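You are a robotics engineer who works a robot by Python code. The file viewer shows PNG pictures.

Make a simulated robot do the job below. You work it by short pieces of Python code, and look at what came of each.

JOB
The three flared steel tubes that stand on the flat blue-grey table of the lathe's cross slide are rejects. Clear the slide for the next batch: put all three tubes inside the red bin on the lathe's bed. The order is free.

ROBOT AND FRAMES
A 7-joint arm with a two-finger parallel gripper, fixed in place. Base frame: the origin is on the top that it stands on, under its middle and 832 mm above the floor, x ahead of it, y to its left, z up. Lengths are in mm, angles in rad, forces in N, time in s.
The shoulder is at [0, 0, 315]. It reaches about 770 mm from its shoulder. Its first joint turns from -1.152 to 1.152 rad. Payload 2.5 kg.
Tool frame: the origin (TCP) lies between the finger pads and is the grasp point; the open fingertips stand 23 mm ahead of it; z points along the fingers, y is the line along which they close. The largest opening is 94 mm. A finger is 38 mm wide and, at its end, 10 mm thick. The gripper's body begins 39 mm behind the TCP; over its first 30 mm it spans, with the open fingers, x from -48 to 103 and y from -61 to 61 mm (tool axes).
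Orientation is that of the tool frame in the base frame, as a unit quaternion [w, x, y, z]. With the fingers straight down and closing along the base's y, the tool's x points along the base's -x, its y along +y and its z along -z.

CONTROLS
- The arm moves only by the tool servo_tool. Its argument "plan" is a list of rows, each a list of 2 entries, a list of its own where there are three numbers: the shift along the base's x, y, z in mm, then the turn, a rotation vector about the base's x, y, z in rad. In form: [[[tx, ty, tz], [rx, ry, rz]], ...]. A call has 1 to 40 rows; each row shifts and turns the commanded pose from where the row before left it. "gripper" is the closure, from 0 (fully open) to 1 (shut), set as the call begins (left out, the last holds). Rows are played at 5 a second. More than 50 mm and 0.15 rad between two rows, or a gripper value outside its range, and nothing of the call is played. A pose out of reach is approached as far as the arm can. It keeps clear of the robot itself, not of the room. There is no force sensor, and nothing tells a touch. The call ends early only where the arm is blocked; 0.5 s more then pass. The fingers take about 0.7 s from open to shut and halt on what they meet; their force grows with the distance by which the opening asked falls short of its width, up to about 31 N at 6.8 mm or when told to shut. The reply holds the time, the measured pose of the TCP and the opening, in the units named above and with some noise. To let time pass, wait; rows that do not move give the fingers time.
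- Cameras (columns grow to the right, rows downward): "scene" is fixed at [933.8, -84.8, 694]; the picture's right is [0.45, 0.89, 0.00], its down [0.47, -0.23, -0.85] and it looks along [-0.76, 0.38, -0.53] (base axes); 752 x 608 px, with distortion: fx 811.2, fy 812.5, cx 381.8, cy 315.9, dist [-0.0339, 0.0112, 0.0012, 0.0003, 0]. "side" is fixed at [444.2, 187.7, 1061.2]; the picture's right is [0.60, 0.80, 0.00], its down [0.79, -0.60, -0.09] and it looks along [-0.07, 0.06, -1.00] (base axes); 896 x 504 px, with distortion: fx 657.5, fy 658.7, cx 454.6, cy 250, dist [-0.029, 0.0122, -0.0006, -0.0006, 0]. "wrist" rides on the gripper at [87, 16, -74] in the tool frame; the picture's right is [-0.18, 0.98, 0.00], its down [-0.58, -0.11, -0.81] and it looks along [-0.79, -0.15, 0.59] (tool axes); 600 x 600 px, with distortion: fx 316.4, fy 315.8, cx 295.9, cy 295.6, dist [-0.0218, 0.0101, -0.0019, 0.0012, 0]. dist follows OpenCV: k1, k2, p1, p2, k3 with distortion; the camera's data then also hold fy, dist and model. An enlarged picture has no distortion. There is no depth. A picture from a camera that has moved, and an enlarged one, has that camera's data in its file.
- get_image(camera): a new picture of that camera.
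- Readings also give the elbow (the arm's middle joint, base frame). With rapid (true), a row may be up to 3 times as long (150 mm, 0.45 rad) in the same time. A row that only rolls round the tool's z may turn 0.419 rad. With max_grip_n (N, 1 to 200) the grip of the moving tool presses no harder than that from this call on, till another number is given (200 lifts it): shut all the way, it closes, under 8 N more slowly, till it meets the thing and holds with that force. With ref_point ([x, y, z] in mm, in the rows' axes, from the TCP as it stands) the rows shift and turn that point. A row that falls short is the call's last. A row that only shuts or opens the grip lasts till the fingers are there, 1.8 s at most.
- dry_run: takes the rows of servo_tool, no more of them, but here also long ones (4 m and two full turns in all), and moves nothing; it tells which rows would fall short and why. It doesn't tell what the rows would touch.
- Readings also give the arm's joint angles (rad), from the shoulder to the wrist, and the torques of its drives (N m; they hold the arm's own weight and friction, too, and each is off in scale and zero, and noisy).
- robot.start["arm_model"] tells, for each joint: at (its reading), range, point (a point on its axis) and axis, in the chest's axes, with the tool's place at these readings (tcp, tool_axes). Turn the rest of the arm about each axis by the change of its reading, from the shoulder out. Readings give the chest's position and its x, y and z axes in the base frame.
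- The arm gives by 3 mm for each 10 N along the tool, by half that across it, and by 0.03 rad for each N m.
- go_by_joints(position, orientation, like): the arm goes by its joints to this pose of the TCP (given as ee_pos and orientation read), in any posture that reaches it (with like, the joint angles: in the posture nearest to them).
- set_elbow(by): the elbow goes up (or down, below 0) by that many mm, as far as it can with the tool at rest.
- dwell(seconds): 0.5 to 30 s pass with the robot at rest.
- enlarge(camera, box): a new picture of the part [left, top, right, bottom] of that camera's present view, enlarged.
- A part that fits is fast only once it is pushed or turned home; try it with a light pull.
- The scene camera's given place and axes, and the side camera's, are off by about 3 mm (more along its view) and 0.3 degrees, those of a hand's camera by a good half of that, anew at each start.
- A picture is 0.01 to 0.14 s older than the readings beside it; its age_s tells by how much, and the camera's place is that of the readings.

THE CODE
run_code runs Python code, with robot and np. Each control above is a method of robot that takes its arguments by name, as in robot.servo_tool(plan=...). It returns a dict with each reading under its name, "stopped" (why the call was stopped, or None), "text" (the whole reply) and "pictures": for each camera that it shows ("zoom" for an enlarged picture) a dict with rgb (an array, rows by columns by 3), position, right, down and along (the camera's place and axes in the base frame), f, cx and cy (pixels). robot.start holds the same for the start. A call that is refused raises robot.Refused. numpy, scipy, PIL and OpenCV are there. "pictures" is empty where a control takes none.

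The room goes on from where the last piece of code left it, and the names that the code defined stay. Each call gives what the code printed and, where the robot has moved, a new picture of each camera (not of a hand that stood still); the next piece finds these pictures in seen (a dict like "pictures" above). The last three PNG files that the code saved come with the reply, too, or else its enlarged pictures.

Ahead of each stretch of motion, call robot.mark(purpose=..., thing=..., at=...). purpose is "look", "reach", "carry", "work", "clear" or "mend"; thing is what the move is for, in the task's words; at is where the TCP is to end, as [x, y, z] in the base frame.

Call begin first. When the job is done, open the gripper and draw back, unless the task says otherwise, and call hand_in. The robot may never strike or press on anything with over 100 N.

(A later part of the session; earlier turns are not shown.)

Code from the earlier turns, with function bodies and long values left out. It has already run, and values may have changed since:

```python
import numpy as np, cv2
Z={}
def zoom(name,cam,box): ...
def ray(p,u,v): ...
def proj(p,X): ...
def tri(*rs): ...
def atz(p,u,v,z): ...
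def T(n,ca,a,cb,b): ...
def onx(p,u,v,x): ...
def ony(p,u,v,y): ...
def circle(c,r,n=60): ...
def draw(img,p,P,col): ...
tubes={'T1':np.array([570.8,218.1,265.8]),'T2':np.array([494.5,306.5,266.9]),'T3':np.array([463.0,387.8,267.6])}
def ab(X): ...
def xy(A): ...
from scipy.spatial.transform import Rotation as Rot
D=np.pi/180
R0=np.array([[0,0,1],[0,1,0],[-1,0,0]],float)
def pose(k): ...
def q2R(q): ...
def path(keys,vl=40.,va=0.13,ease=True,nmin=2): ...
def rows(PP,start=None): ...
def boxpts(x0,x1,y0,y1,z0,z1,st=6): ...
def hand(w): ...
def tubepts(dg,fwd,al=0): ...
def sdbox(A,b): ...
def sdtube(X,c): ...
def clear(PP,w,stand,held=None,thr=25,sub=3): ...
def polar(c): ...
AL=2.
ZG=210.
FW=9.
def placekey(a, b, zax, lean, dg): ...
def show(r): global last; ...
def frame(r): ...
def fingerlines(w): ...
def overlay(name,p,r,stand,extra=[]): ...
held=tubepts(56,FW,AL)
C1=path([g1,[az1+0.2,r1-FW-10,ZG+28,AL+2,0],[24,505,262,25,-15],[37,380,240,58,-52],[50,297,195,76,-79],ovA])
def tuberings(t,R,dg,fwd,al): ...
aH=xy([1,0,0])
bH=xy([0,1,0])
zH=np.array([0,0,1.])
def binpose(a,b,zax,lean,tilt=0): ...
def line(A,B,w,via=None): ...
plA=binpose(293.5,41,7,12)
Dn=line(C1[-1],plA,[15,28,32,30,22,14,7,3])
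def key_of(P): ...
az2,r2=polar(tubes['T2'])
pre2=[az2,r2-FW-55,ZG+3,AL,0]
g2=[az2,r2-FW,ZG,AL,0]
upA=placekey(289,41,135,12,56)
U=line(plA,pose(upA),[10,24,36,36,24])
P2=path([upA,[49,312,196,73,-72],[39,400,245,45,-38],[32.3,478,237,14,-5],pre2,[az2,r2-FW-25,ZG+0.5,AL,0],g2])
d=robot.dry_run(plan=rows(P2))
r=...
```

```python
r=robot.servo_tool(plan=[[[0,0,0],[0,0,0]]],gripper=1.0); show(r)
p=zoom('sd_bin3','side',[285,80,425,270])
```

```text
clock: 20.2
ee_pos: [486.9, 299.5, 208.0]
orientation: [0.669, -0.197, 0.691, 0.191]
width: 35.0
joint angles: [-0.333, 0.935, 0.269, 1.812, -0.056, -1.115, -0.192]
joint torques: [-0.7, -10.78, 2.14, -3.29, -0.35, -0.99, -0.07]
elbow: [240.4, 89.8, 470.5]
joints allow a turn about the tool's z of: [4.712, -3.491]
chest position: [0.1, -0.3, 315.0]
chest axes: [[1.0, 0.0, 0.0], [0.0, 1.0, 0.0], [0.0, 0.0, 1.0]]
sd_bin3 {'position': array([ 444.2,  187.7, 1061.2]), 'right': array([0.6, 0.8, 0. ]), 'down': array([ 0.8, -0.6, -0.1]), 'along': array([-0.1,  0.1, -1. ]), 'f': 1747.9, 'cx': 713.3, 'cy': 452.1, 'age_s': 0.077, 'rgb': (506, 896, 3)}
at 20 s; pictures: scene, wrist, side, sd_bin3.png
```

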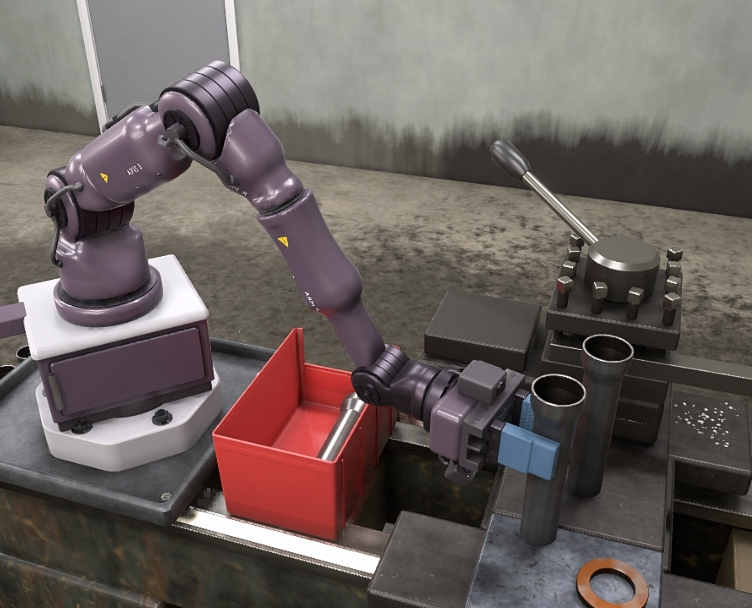

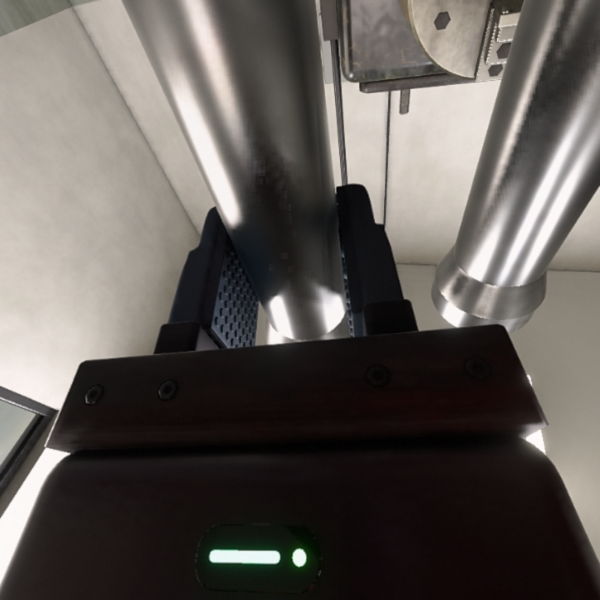

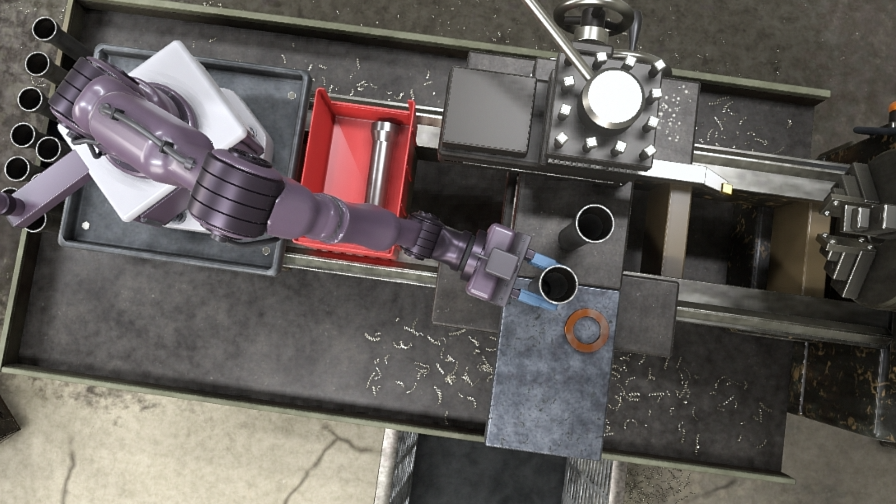

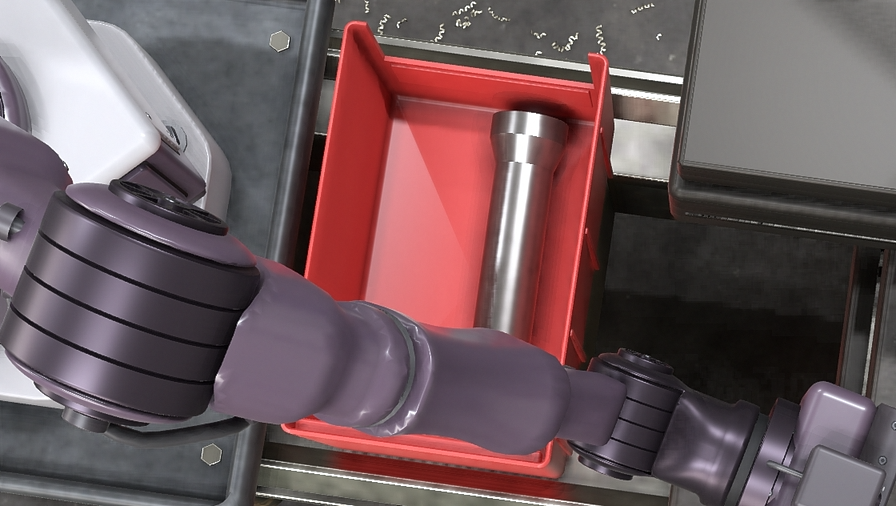

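```python
print(ab(atz(Z['sd_bin3'],531,122,7)),ab(atz(Z['sd_bin3'],506,320,4)),'left rim',ab(atz(Z['sd_bin3'],310,270,106)),ab(atz(Z['sd_bin3'],346,35,106)),'left floor',ab(atz(Z['sd_bin3'],366,290,-16)),ab(atz(Z['sd_bin3'],392,110,-16)))
lying={}
def sdlying(X,t):
    top,foot=t; u=(foot-top)/np.linalg.norm(foot-top); d=(X-top)@u
    rad=np.linalg.norm(X-top-np.outer(d,u),axis=1); r=np.interp(d,[0,13,28,175],[23.5,23.5,18,18])
    q=np.stack([rad-r,np.maximum(-d,d-175)],1)
    return np.linalg.norm(np.maximum(q,0),axis=1)+np.minimum(q.max(1),0)
def clear_l(PP,w,held=None):
    H=hand(w)
    if held is not None: H['tube']=held
    for k,t in lying.items():
        print('  ',k,{hn:round(float(min(sdlying(h@R.T+p,t).min() for p,R in PP)),1) for hn,h in H.items()})
lying['A']=(xy([294.5,97,7.5]),xy([294.5,-78,2]))
held=tubepts(58,FW,AL)
plB=binpose(240.5,39,7,-15)
ovB=placekey(246,39,150,-13,58)
C2=path([g2,[az2-0.3,r2-FW-12,ZG+28,AL+2,0],[32.5,475,262,27,-17],[41,350,235,66,-56],[52,262,188,98,-79],ovB])
print(len(C2)); clear(C2[1:],36,['T3'],held,thr=40)
DnB=line(C2[-1],plB,[15,28,32,30,22,14,7,3]); print('down'); clear(DnB,42,[],held,thr=20); clear_l(DnB,36,held); clear_l(DnB[-1:],43)
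d=robot.dry_run(plan=rows(C2)+rows(DnB)); print(d['text'])
```

```text
[293.9 102.1   7. ] [296.5 -21.6   4. ] left rim [199.3 -24.3 106. ] [198.  110.6 106. ] left floor [204.3 -11.9 -16. ] [202.6 103.9 -16. ]
23
   ('tube', 'slide') 22.4 row 0.3
   ('tube', 'cbox') 36.7 row 13.7
   ('tube', 'binF1') 37.5 row 21.0
   ('fing', 'binL') 38.5 row 21.0
   ('fing', 'T3') 39.1 row 0.7
   ('tube', 'binL') 39.3 row 21.0
down
   ('tube', 'floor') 1.1 row 8.0
   ('fing', 'floor') 1.5 row 8.0
   ('body', 'binL') 4.1 row 8.0
   ('fing', 'binL') 5.4 row 8.0
   ('cam', 'binL') 14.3 row 8.0
   ('tube', 'binF') 14.9 row 6.3
   ('tube', 'binL') 15.9 row 7.7
   ('tube', 'binF1') 17.7 row 8.0
   A {'fing': 2.3, 'body': 16.6, 'cam': 43.4, 'wrist': 79.0, 'tube': 6.6}
   A {'fing': -1.2, 'body': 16.6, 'cam': 43.4, 'wrist': 79.0}
every row is in reach
at 20 s; pictures: scene, wrist, side
```

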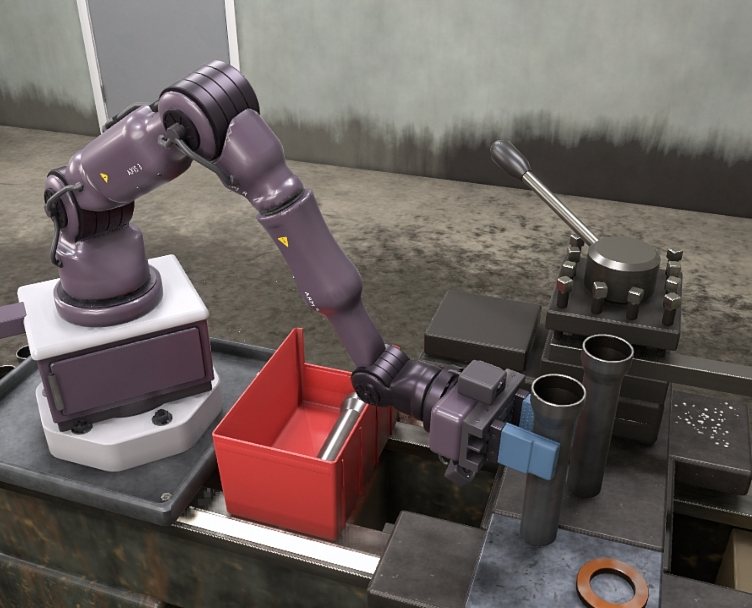

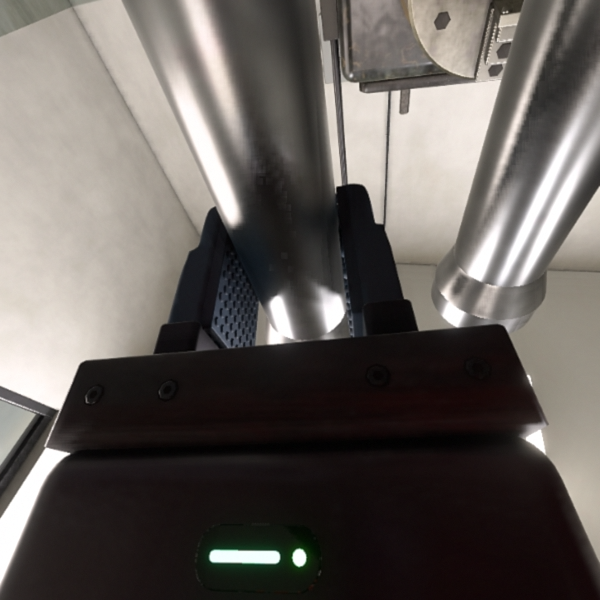

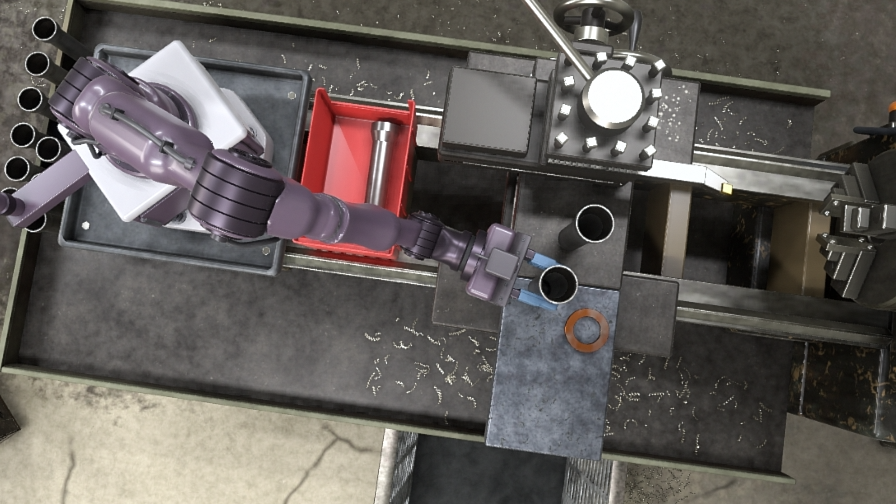

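```python
robot.mark(purpose='carry',thing='second flared steel tube',at=plB[0].tolist())
r=robot.servo_tool(plan=rows(C2)); show(r); print(C2[-1][0], Rot.from_matrix(q2R(r['orientation'])@C2[-1][1].T).as_rotvec()*1000)
t,R=C2[-1]
E=tuberings(t,R,58,FW,AL)
cur={'ee_pos':t,'orientation':last['orientation'],'width':36}
pa=robot.enlarge(camera='scene',box=[200,240,400,440])['pictures']['zoom']; overlay('a',pa,cur,[],E)
pb=robot.enlarge(camera='side',box=[275,75,425,245])['pictures']['zoom']; overlay('b',pb,cur,[],E)
```

```text
clock: 25.1
ee_pos: [147.2, 203.2, 159.5]
orientation: [0.11, 0.917, -0.382, -0.029]
width: 35.0
joint angles: [-0.796, 0.38, 0.157, 2.318, -0.082, 0.677, -1.332]
joint torques: [-0.57, -7.64, 1.17, -2.48, -0.03, 0.35, 0.02]
elbow: [92.3, 100.2, 582.5]
joints allow a turn about the tool's z of: [4.538, -2.618]
chest position: [0.1, -0.3, 315.0]
chest axes: [[1.0, 0.0, 0.0], [0.0, 1.0, 0.0], [0.0, 0.0, 1.0]]
[147.6 203.2 158.8] [ 1.8  4.4 -4.6]
at 25 s; pictures: scene, wrist, side, a.png, b.png
```

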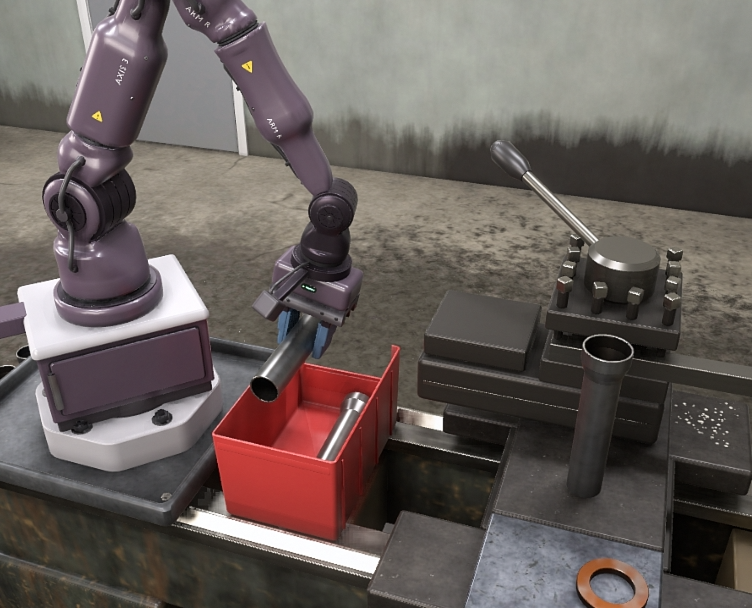

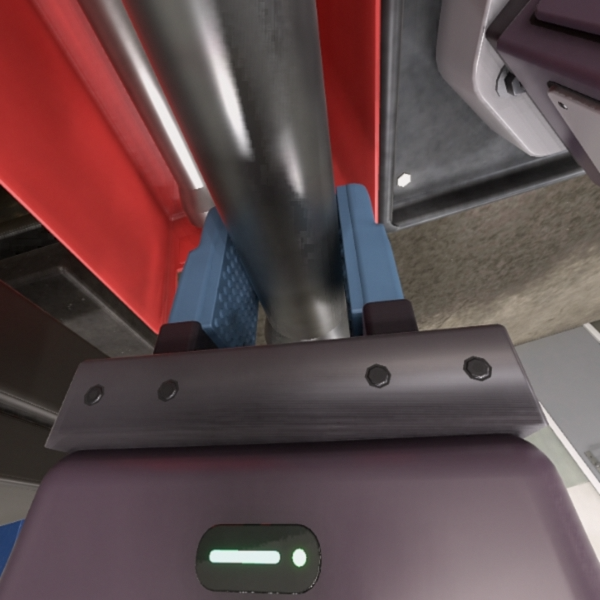

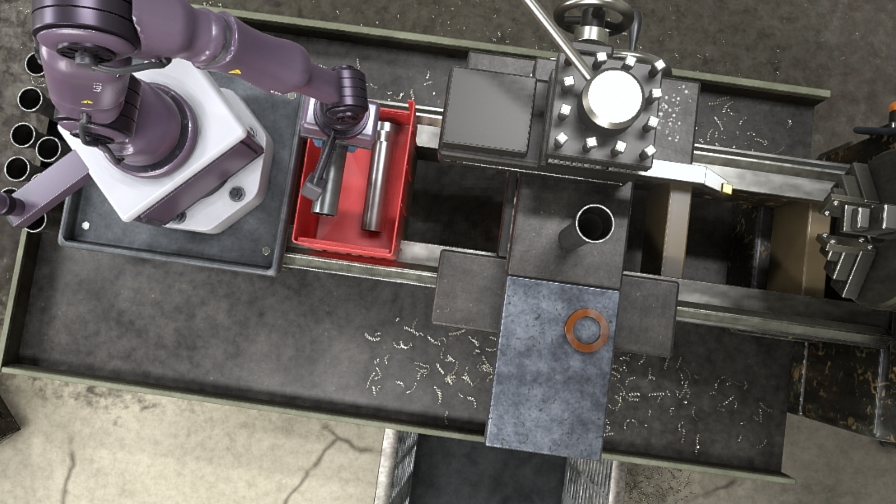

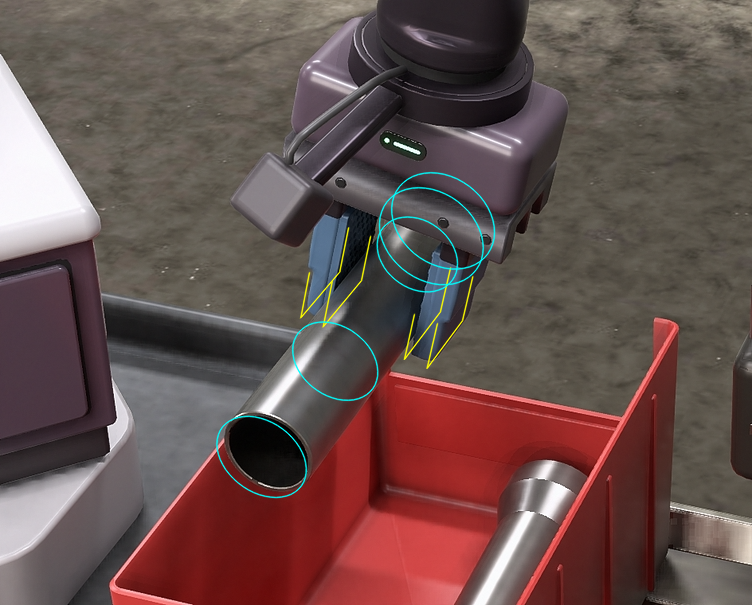

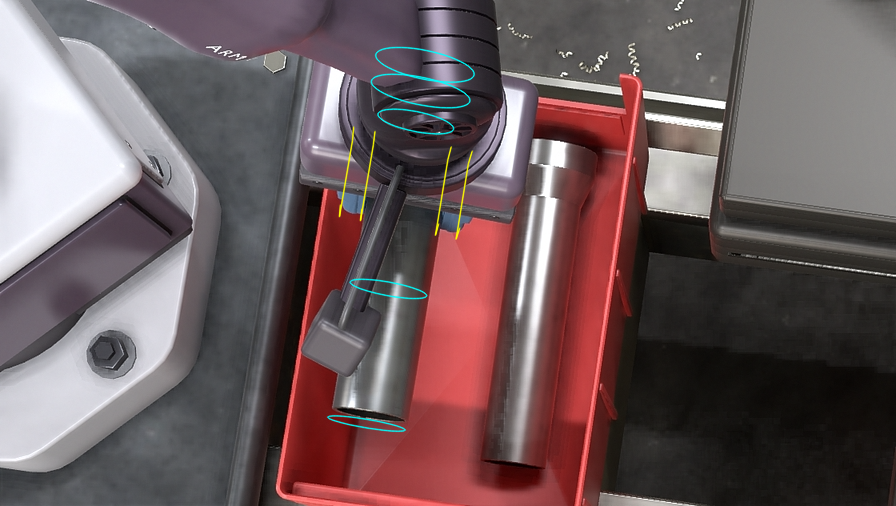

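```python
plB=binpose(240.5,38,7,-15)
DnB=line(C2[-1],plB,[15,28,32,30,22,14,7,3])
r=robot.servo_tool(plan=rows(DnB)); show(r); print(plB[0], Rot.from_matrix(q2R(r['orientation'])@plB[1].T).as_rotvec()*1000)
```

```text
clock: 27.2
ee_pos: [144.5, 198.2, 13.4]
orientation: [0.12, 0.916, -0.38, -0.049]
width: 35.0
joint angles: [-0.822, 0.908, 0.098, 2.208, -0.178, 0.291, -1.286]
joint torques: [-0.72, -8.45, 1.06, -0.59, 0.01, 0.45, 0.01]
elbow: [170.8, 189.3, 477.4]
joints allow a turn about the tool's z of: [5.061, -2.618]
chest position: [0.1, -0.3, 315.0]
chest axes: [[1.0, 0.0, 0.0], [0.0, 1.0, 0.0], [0.0, 0.0, 1.0]]
[144.8 198.6  15.7] [ 0.3 -2.3 -0.9]
at 27 s; pictures: scene, wrist, side
```

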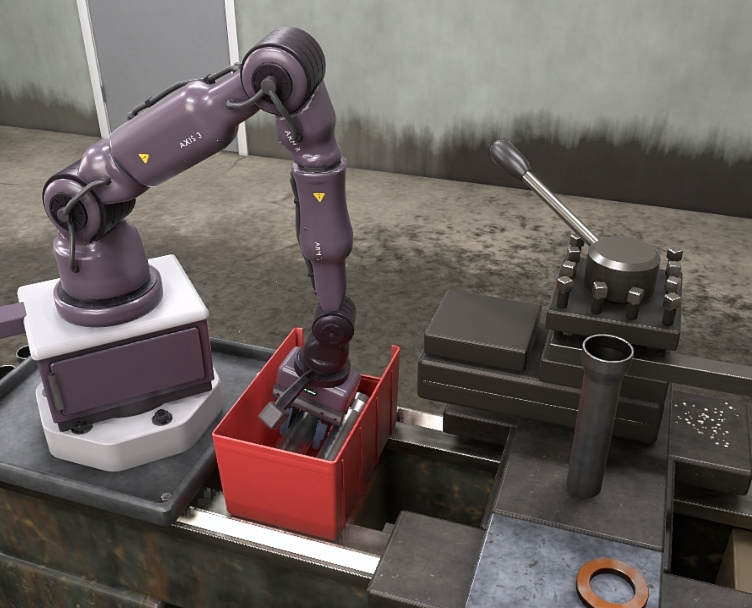

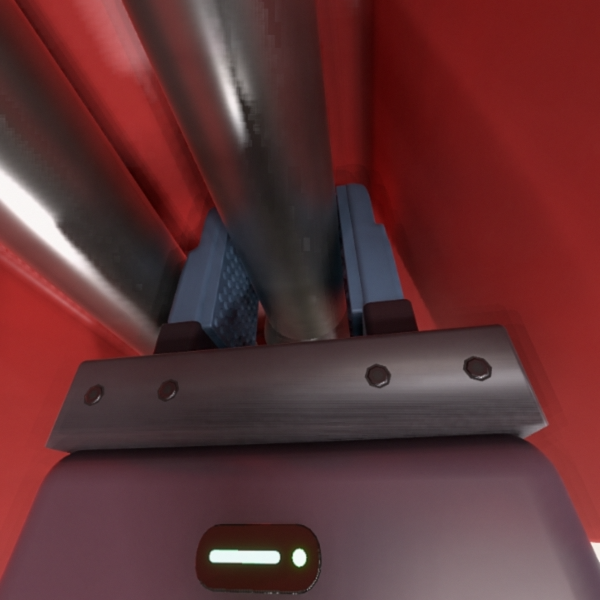

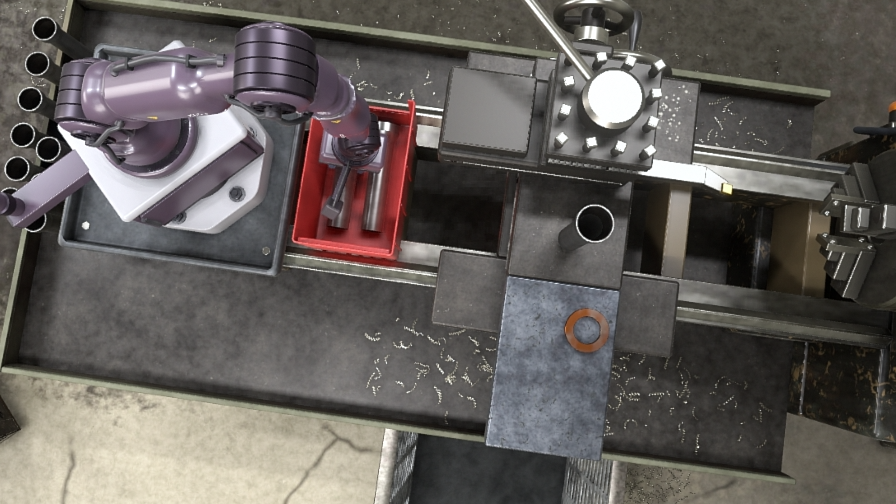

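```python
upB=placekey(254,38,135,-12,58)
mid=(plB[0]-plB[1][:,2]*32,plB[1])
U=line(plB,mid,[10,22])+line(mid,pose(upB),[36,36,24])[1:]
lying['B']=(xy([240.5,97,7.5]),xy([240.5,-76,2]))
clear(U,43,[],thr=15); clear_l(U[1:],43)
robot.mark(purpose='clear',thing='second flared steel tube',at=pose(upB)[0].tolist())
r=robot.servo_tool(plan=[[[0,0,0],[0,0,0]]],gripper=0.55); show(r)
r=robot.servo_tool(plan=rows(U)); show(r); print(U[-1][0])
AL3=4.; ZG3=213.
az3,r3=polar(tubes['T3'])
pre3=[az3,r3-FW-55,ZG3+5,AL3,0]; g3=[az3,r3-FW,ZG3,AL3,0]
P3=path([upB,[50,282,190,92,-76],[42,385,245,54,-40],[39,490,242,17,-6],pre3,[az3,r3-FW-25,ZG3+1.5,AL3,0],g3])
print(len(P3)); clear(P3,66,['T3'],thr=40)
d=robot.dry_run(plan=rows(P3)); print(d['text'])
```

```text
('fing', 'floor') 4.5 row 0.3
   ('body', 'binL') 5.0 row 0.3
   ('fing', 'binL') 5.8 row 0.3
   A {'fing': -0.2, 'body': 26.6, 'cam': 50.6, 'wrist': 88.9}
   B {'fing': 3.1, 'body': 40.5, 'cam': 48.1, 'wrist': 96.7}
clock: 27.7
ee_pos: [144.5, 198.5, 13.5]
orientation: [0.12, 0.916, -0.38, -0.049]
width: 42.3
joint angles: [-0.822, 0.908, 0.098, 2.208, -0.178, 0.291, -1.286]
joint torques: [-0.85, -7.61, 0.9, -0.63, -0.06, 0.33, -0.02]
elbow: [170.8, 189.3, 477.4]
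joints allow a turn about the tool's z of: [5.061, -2.618]
chest position: [0.1, -0.3, 315.0]
chest axes: [[1.0, 0.0, 0.0], [0.0, 1.0, 0.0], [0.0, 0.0, 1.0]]
clock: 29.2
ee_pos: [155.6, 206.1, 143.8]
orientation: [0.101, 0.918, -0.382, -0.025]
width: 42.3
joint angles: [-0.778, 0.44, 0.164, 2.306, -0.12, 0.614, -1.311]
joint torques: [-0.49, -6.37, 0.98, -2.59, -0.09, 0.22, -0.06]
elbow: [103.9, 109.9, 573.7]
joints allow a turn about the tool's z of: [4.538, -2.618]
chest position: [0.1, -0.3, 315.0]
chest axes: [[1.0, 0.0, 0.0], [0.0, 1.0, 0.0], [0.0, 0.0, 1.0]]
[153.8 208.  143.8]
24
   ('cam', 'slide') 8.1 row 23.0
   ('fing', 'T3') 15.0 row 22.0
   ('body', 'bar') 21.2 row 21.3
   ('body', 'post') 22.3 row 21.0
   ('fing', 'bar') 23.2 row 21.0
   ('fing', 'post') 24.4 row 21.0
   ('body', 'T3') 26.9 row 23.0
   ('fing', 'binL') 28.4 row 0.3
   ('cam', 'bar') 30.3 row 22.7
   ('cam', 'post') 31.3 row 21.3
   ('body', 'bolts') 34.6 row 21.3
   ('cam', 'guide') 34.6 row 23.0
   ('cam', 'compound') 35.8 row 20.0
   ('fing', 'bolts') 36.7 row 21.0
   ('wrist', 'post') 37.7 row 23.0
   ('cam', 'T3') 37.7 row 23.0
   ('body', 'cbox') 38.1 row 21.0
every row is in reach
at 29 s; pictures: scene, wrist, side
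```

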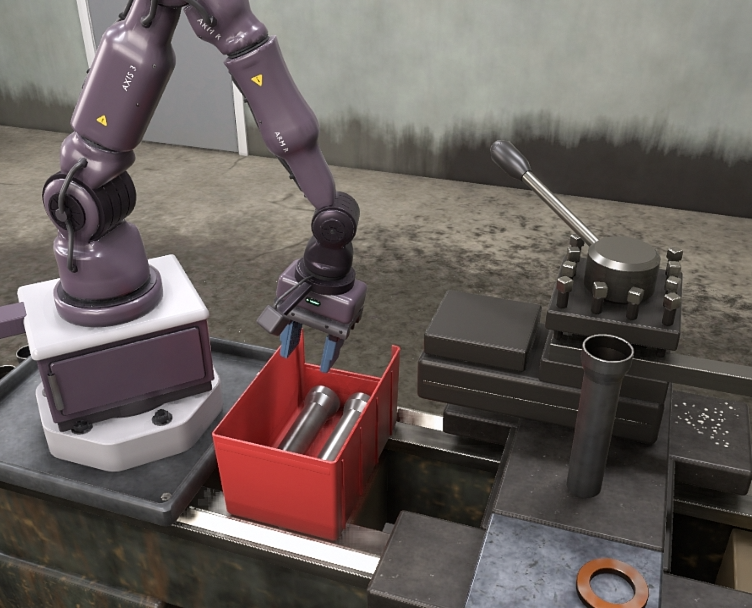

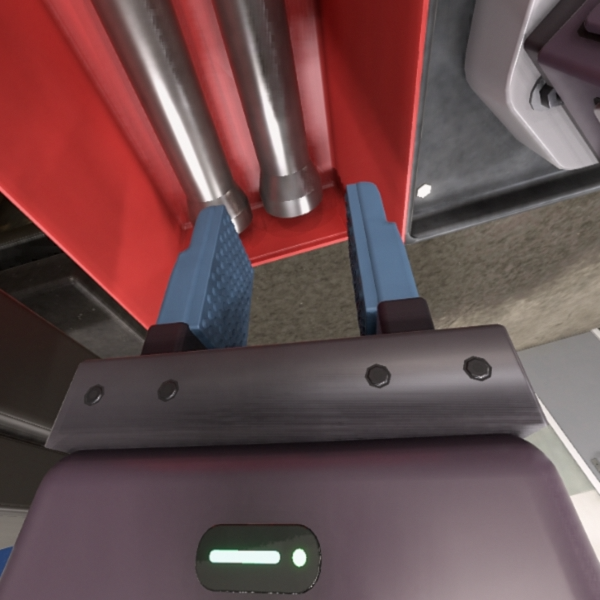

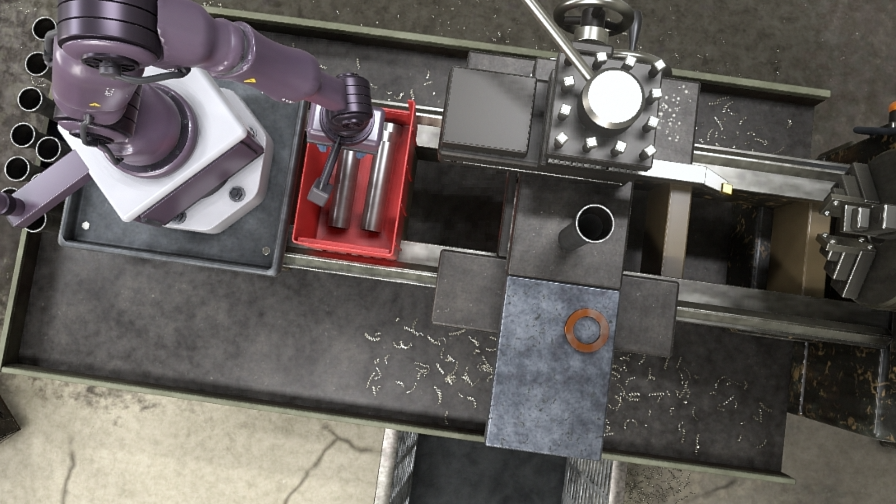

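```python
robot.mark(purpose='reach',thing='third flared steel tube',at=pose(g3)[0].tolist())
r=robot.servo_tool(plan=rows(P3),gripper=0.3); show(r); print(P3[-1][0], Rot.from_matrix(q2R(r['orientation'])@P3[-1][1].T).as_rotvec()*1000)
pb=robot.enlarge(camera='side',box=[490,150,650,280])['pictures']['zoom']; overlay('b',pb,last,['T3'])
pa=robot.enlarge(camera='scene',box=[460,310,660,510])['pictures']['zoom']; overlay('a',pa,last,['T3'])
```

```text
clock: 34.2
ee_pos: [456.9, 378.9, 211.4]
orientation: [0.64, -0.249, 0.689, 0.232]
width: 66.2
joint angles: [-0.464, 0.949, 0.295, 1.721, -0.042, -0.995, -0.218]
joint torques: [-0.34, -11.52, 2.17, -3.9, -0.25, -0.98, -0.06]
elbow: [229.0, 121.8, 469.3]
joints allow a turn about the tool's z of: [4.887, -3.316]
chest position: [0.1, -0.3, 315.0]
chest axes: [[1.0, 0.0, 0.0], [0.0, 1.0, 0.0], [0.0, 0.0, 1.0]]
[456.8 380.2 213. ] [-1.5  3.3  0.4]
at 34 s; pictures: scene, wrist, side, b.png, a.png
```

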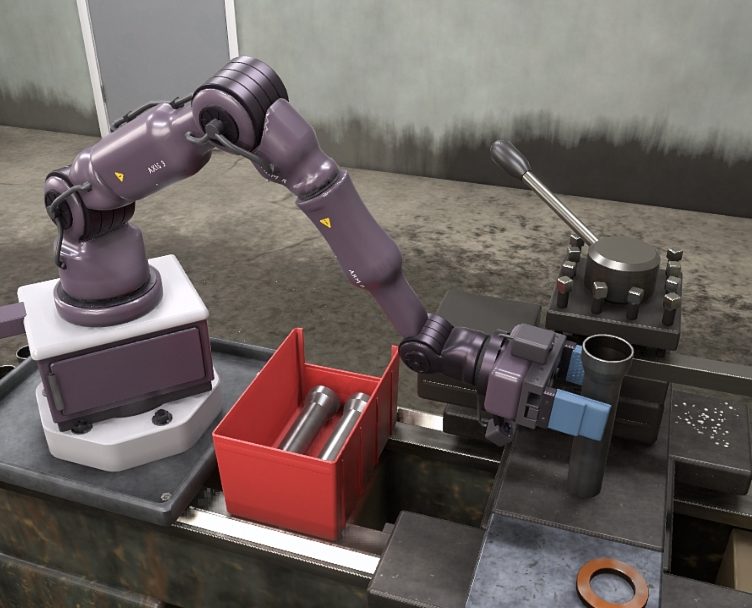

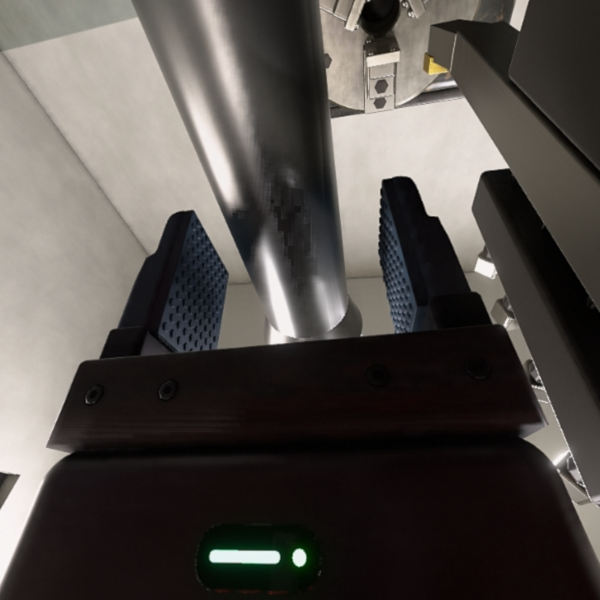

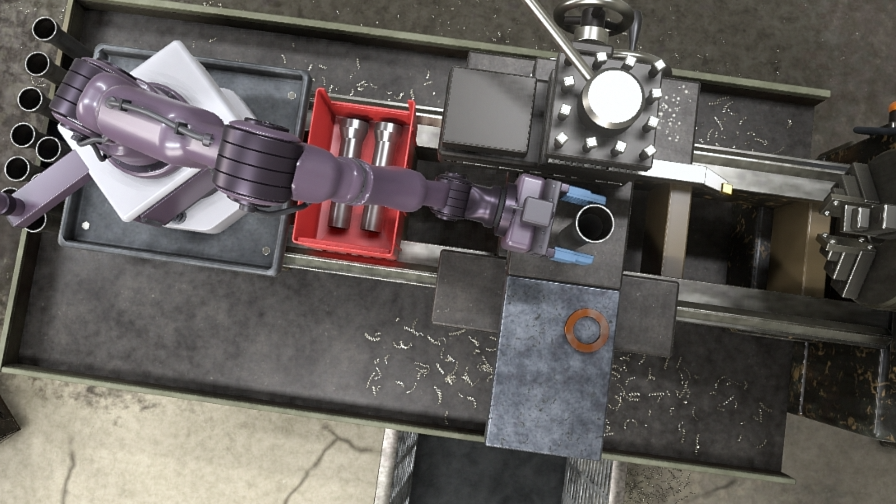

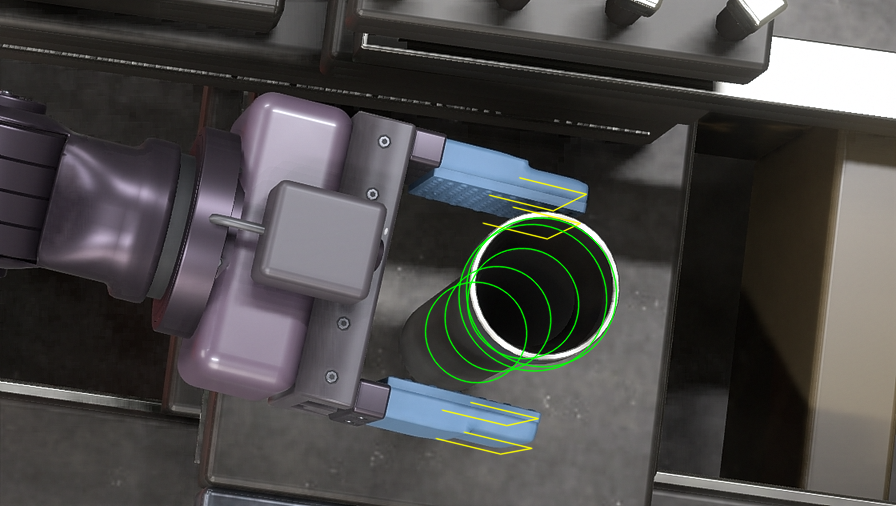

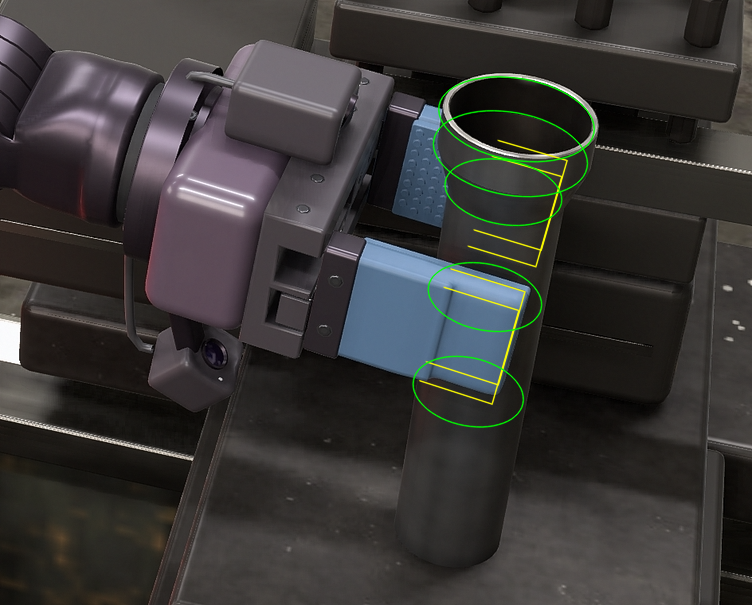

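```python
r=robot.servo_tool(plan=[[[0,0,0],[0,0,0]]],gripper=1.0); show(r)
p=zoom('sd_bin4','side',[285,80,425,270])
p=zoom('sc_bin4','scene',[250,350,410,480])
```

```text
clock: 34.9
ee_pos: [456.7, 379.0, 211.4]
orientation: [0.64, -0.249, 0.688, 0.232]
width: 35.3
joint angles: [-0.464, 0.949, 0.295, 1.721, -0.042, -0.995, -0.218]
joint torques: [0.01, -11.19, 1.87, -3.72, -0.17, -0.99, -0.08]
elbow: [227.9, 122.2, 470.2]
joints allow a turn about the tool's z of: [4.887, -3.316]
chest position: [0.1, -0.3, 315.0]
chest axes: [[1.0, 0.0, 0.0], [0.0, 1.0, 0.0], [0.0, 0.0, 1.0]]
sd_bin4 {'position': array([ 444.2,  187.7, 1061.2]), 'right': array([0.6, 0.8, 0. ]), 'down': array([ 0.8, -0.6, -0.1]), 'along': array([-0.1,  0.1, -1. ]), 'f': 1747.9, 'cx': 713.3, 'cy': 452.1, 'age_s': 0.067, 'rgb': (506, 896, 3)}
sc_bin4 {'position': array([933.8, -84.8, 694. ]), 'right': array([0.4, 0.9, 0. ]), 'down': array([ 0.5, -0.2, -0.9]), 'along': array([-0.8,  0.4, -0.5]), 'f': 3777.8, 'cx': 617.7, 'cy': -158.6, 'age_s': 0.109, 'rgb': (605, 752, 3)}
at 35 s; pictures: scene, wrist, side, sd_bin4.png, sc_bin4.png
```

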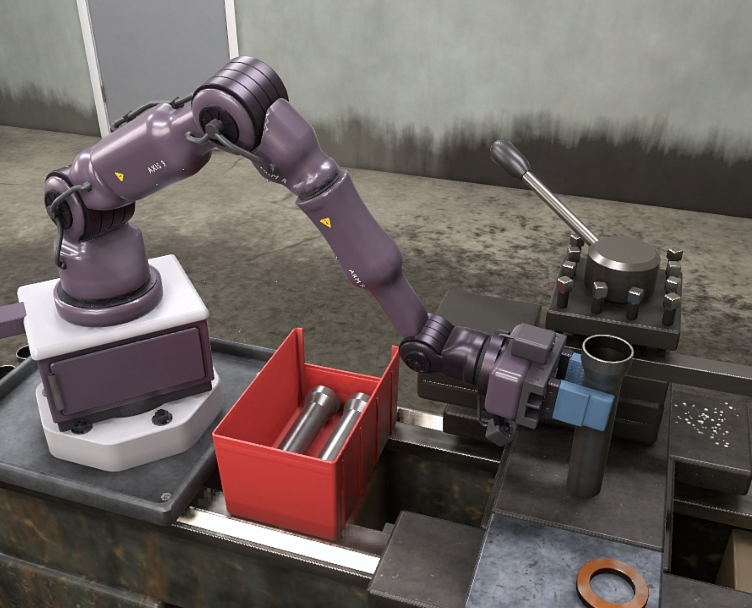

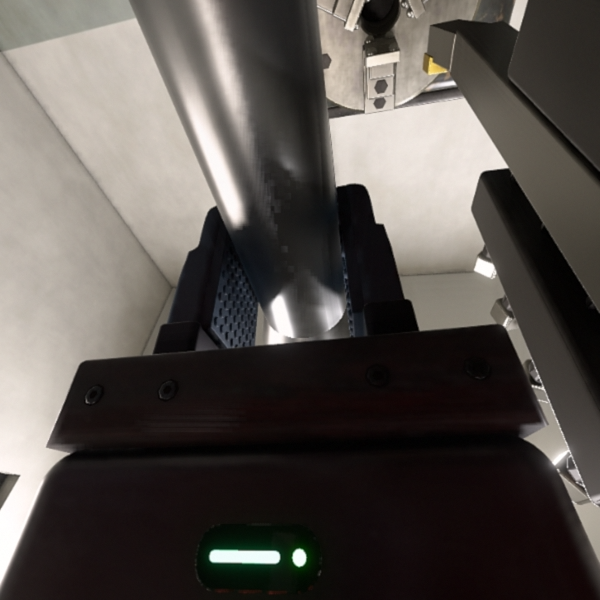

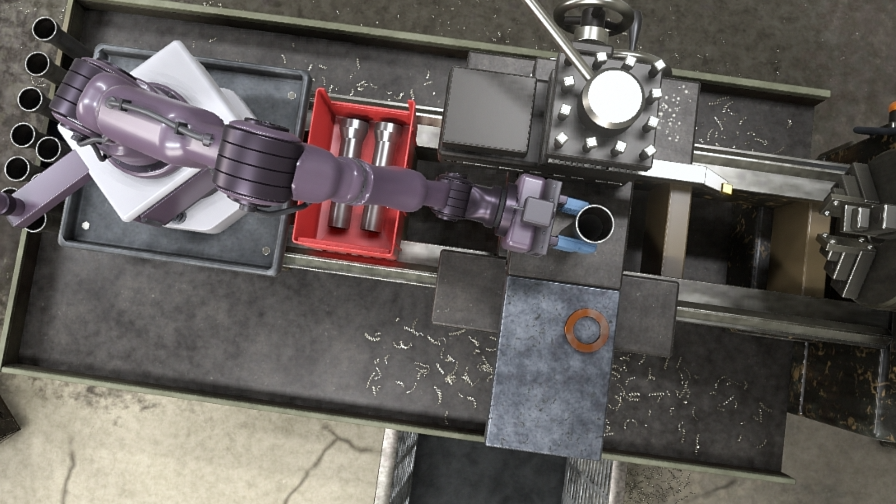

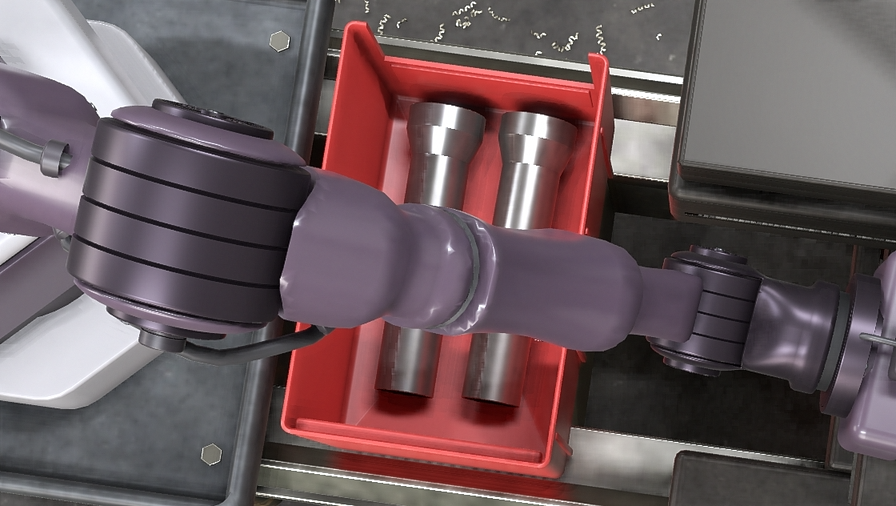

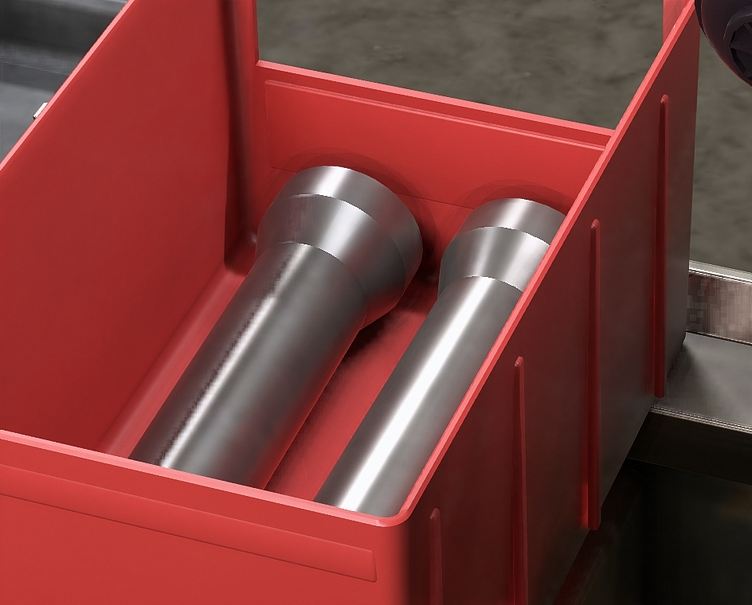

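```python
p=Z['sd_bin4']
bias=xy([1.2,1.0,0])
lying['A']=(atz(p,538,120,7.5)-bias,atz(p,491,401,2)-bias)
lying['B']=(atz(p,450,110,7.5)-bias,atz(p,404,393,2)-bias)
for k,v in lying.items(): print(k,ab(v[0]),ab(v[1]),np.linalg.norm(v[0]-v[1]))
held=tubepts(55,FW,AL3)
for bg,z,tl in [(30,36,0),(30,38,0),(30,40,0),(30,38,-1),(27,37,0)]:
    pl=binpose(268.5,bg,z,0,tl); print(bg,z,tl); clear_l([pl],36,held); clear_l([pl],44)
plC=binpose(268.5,29,38,0,0)
ovC=placekey(268.5,29,155,0,55)
C3=path([g3,[az3-0.5,r3-FW-12,ZG3+28,AL3+2,0],[38.5,490,266,28,-14],[42,368,240,62,-54],[49.5,283,192,86,-80],ovC])
print(len(C3)); clear(C3[1:],36,[],held,thr=40)
DnC=line(C3[-1],plC,[14,27,30,23,14,7,3]); print('down'); clear(DnC,44,[],held,thr=25)
d=robot.dry_run(plan=rows(C3)+rows(DnC)); print(d['text'])
```

```text
A [296.8 102.8   7.5] [293.4 -73.    2. ] 175.97268709744057
B [242.2 101.6   7.5] [240.1 -75.5   2. ] 177.1647357836058
30 36 0
   A {'fing': -1.8, 'body': 60.0, 'cam': 69.5, 'wrist': 120.8, 'tube': -2.5}
   B {'fing': -1.8, 'body': 59.9, 'cam': 67.5, 'wrist': 120.7, 'tube': -4.2}
   A {'fing': -1.8, 'body': 60.0, 'cam': 69.5, 'wrist': 120.8}
   B {'fing': -1.9, 'body': 59.9, 'cam': 67.5, 'wrist': 120.7}
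30 38 0
   A {'fing': 0.2, 'body': 61.9, 'cam': 71.4, 'wrist': 122.8, 'tube': -1.1}
   B {'fing': 0.2, 'body': 61.9, 'cam': 69.5, 'wrist': 122.7, 'tube': -2.5}
   A {'fing': 0.2, 'body': 61.9, 'cam': 71.4, 'wrist': 122.8}
   B {'fing': 0.1, 'body': 61.9, 'cam': 69.5, 'wrist': 122.7}
30 40 0
   A {'fing': 2.2, 'body': 63.9, 'cam': 73.4, 'wrist': 124.8, 'tube': 0.4}
   B {'fing': 2.2, 'body': 63.9, 'cam': 71.5, 'wrist': 124.7, 'tube': -0.8}
   A {'fing': 2.2, 'body': 63.9, 'cam': 73.4, 'wrist': 124.8}
   B {'fing': 2.1, 'body': 63.9, 'cam': 71.5, 'wrist': 124.7}
30 38 -1
   A {'fing': 0.5, 'body': 62.4, 'cam': 71.0, 'wrist': 123.3, 'tube': -0.5}
   B {'fing': 0.5, 'body': 62.4, 'cam': 69.0, 'wrist': 123.3, 'tube': -1.7}
   A {'fing': 0.5, 'body': 62.4, 'cam': 71.0, 'wrist': 123.3}
   B {'fing': 0.5, 'body': 62.4, 'cam': 69.0, 'wrist': 123.3}
27 37 0
   A {'fing': -0.7, 'body': 61.0, 'cam': 70.5, 'wrist': 121.9, 'tube': -0.7}
   B {'fing': -0.8, 'body': 61.0, 'cam': 68.6, 'wrist': 121.8, 'tube': -2.1}
   A {'fing': -0.7, 'body': 61.0, 'cam': 70.5, 'wrist': 121.9}
   B {'fing': -0.8, 'body': 61.0, 'cam': 68.6, 'wrist': 121.8}
22
   ('tube', 'slide') 21.8 row 0.3
   ('body', 'bar') 24.9 row 0.3
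   ('body', 'post') 25.9 row 0.3
   ('tube', 'binN') 31.1 row 20.0
   ('cam', 'slide') 32.1 row 0.3
   ('cam', 'bar') 33.9 row 0.3
   ('cam', 'post') 35.0 row 0.3
   ('tube', 'cbox') 36.0 row 13.7
   ('body', 'bolts') 38.1 row 0.3
   ('tube', 'ledge') 38.3 row 20.0
down
   ('tube', 'ledge') 13.7 row 3.3
   ('body', 'binL') 18.0 row 7.0
   ('tube', 'binN') 18.7 row 7.0
   ('cam', 'binN') 21.2 row 7.0
   ('cam', 'ledge') 21.9 row 7.0
   ('body', 'binR') 22.0 row 4.3
every row is in reach
at 35 s; pictures: scene, wrist, side
```

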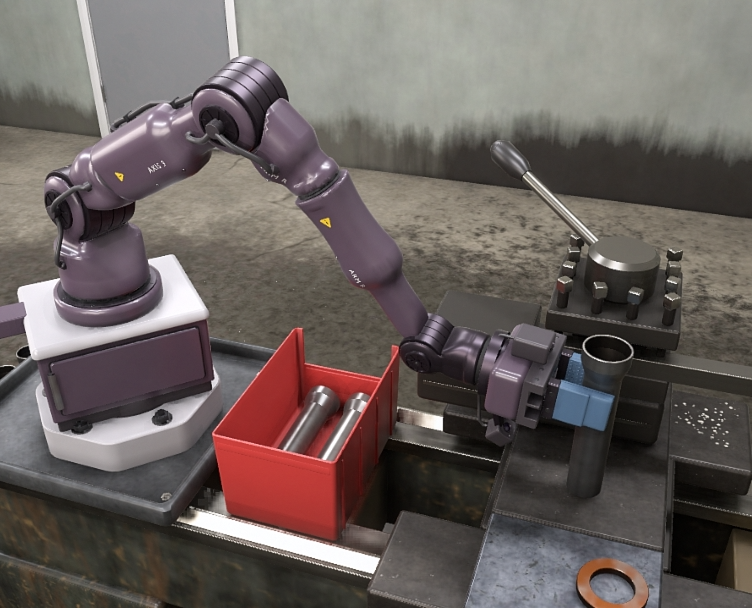

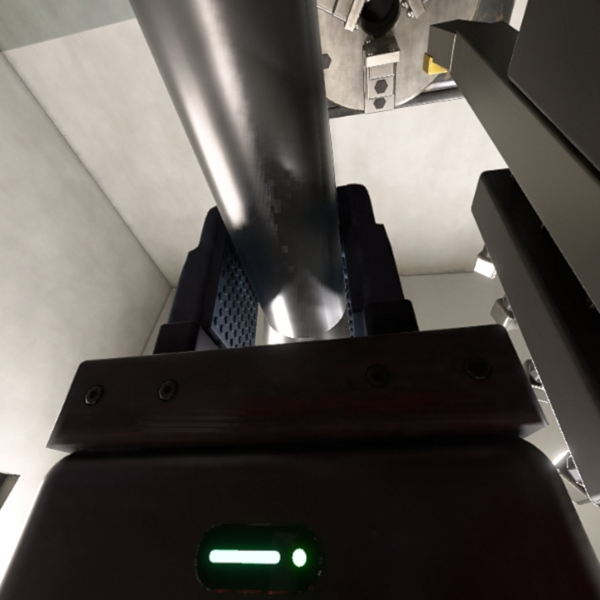

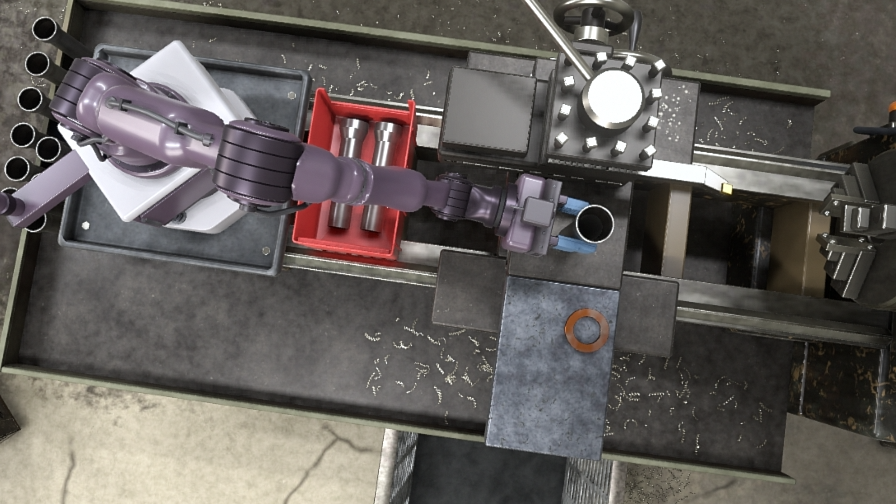

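```python
plC=binpose(269,23,39.5,0,0)
clear_l([plC],36,held)
robot.mark(purpose='carry',thing='third flared steel tube',at=plC[0].tolist())
r=robot.servo_tool(plan=rows(C3)); show(r); print(C3[-1][0], Rot.from_matrix(q2R(r['orientation'])@C3[-1][1].T).as_rotvec()*1000)
t,R=C3[-1]
E=tuberings(t,R,55,FW,AL3)
cur={'ee_pos':t,'orientation':last['orientation'],'width':36}
pa=robot.enlarge(camera='scene',box=[200,240,400,440])['pictures']['zoom']; overlay('a',pa,cur,[],E)
pb=robot.enlarge(camera='side',box=[275,75,425,265])['pictures']['zoom']; overlay('b',pb,cur,[],E)
```

```text
A {'fing': 1.9, 'body': 63.6, 'cam': 73.0, 'wrist': 124.5, 'tube': 2.3}
   B {'fing': 1.8, 'body': 63.6, 'cam': 71.2, 'wrist': 124.4, 'tube': 1.8}
clock: 39.5
ee_pos: [166.6, 210.0, 162.6]
orientation: [0.001, 0.924, -0.383, 0.0]
width: 35.3
joint angles: [-0.689, 0.311, 0.222, 2.395, -0.157, 0.45, -1.311]
joint torques: [0.13, -7.18, 1.18, -3.07, -0.05, -0.03, -0.09]
elbow: [88.7, 81.4, 593.3]
joints allow a turn about the tool's z of: [4.538, -2.618]
chest position: [0.1, -0.3, 315.0]
chest axes: [[1.0, 0.0, 0.0], [0.0, 1.0, 0.0], [0.0, 0.0, 1.0]]
[169.4 210.4 164. ] [-1.8  0.8 -0.5]
at 40 s; pictures: scene, wrist, side, a.png, b.png
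```

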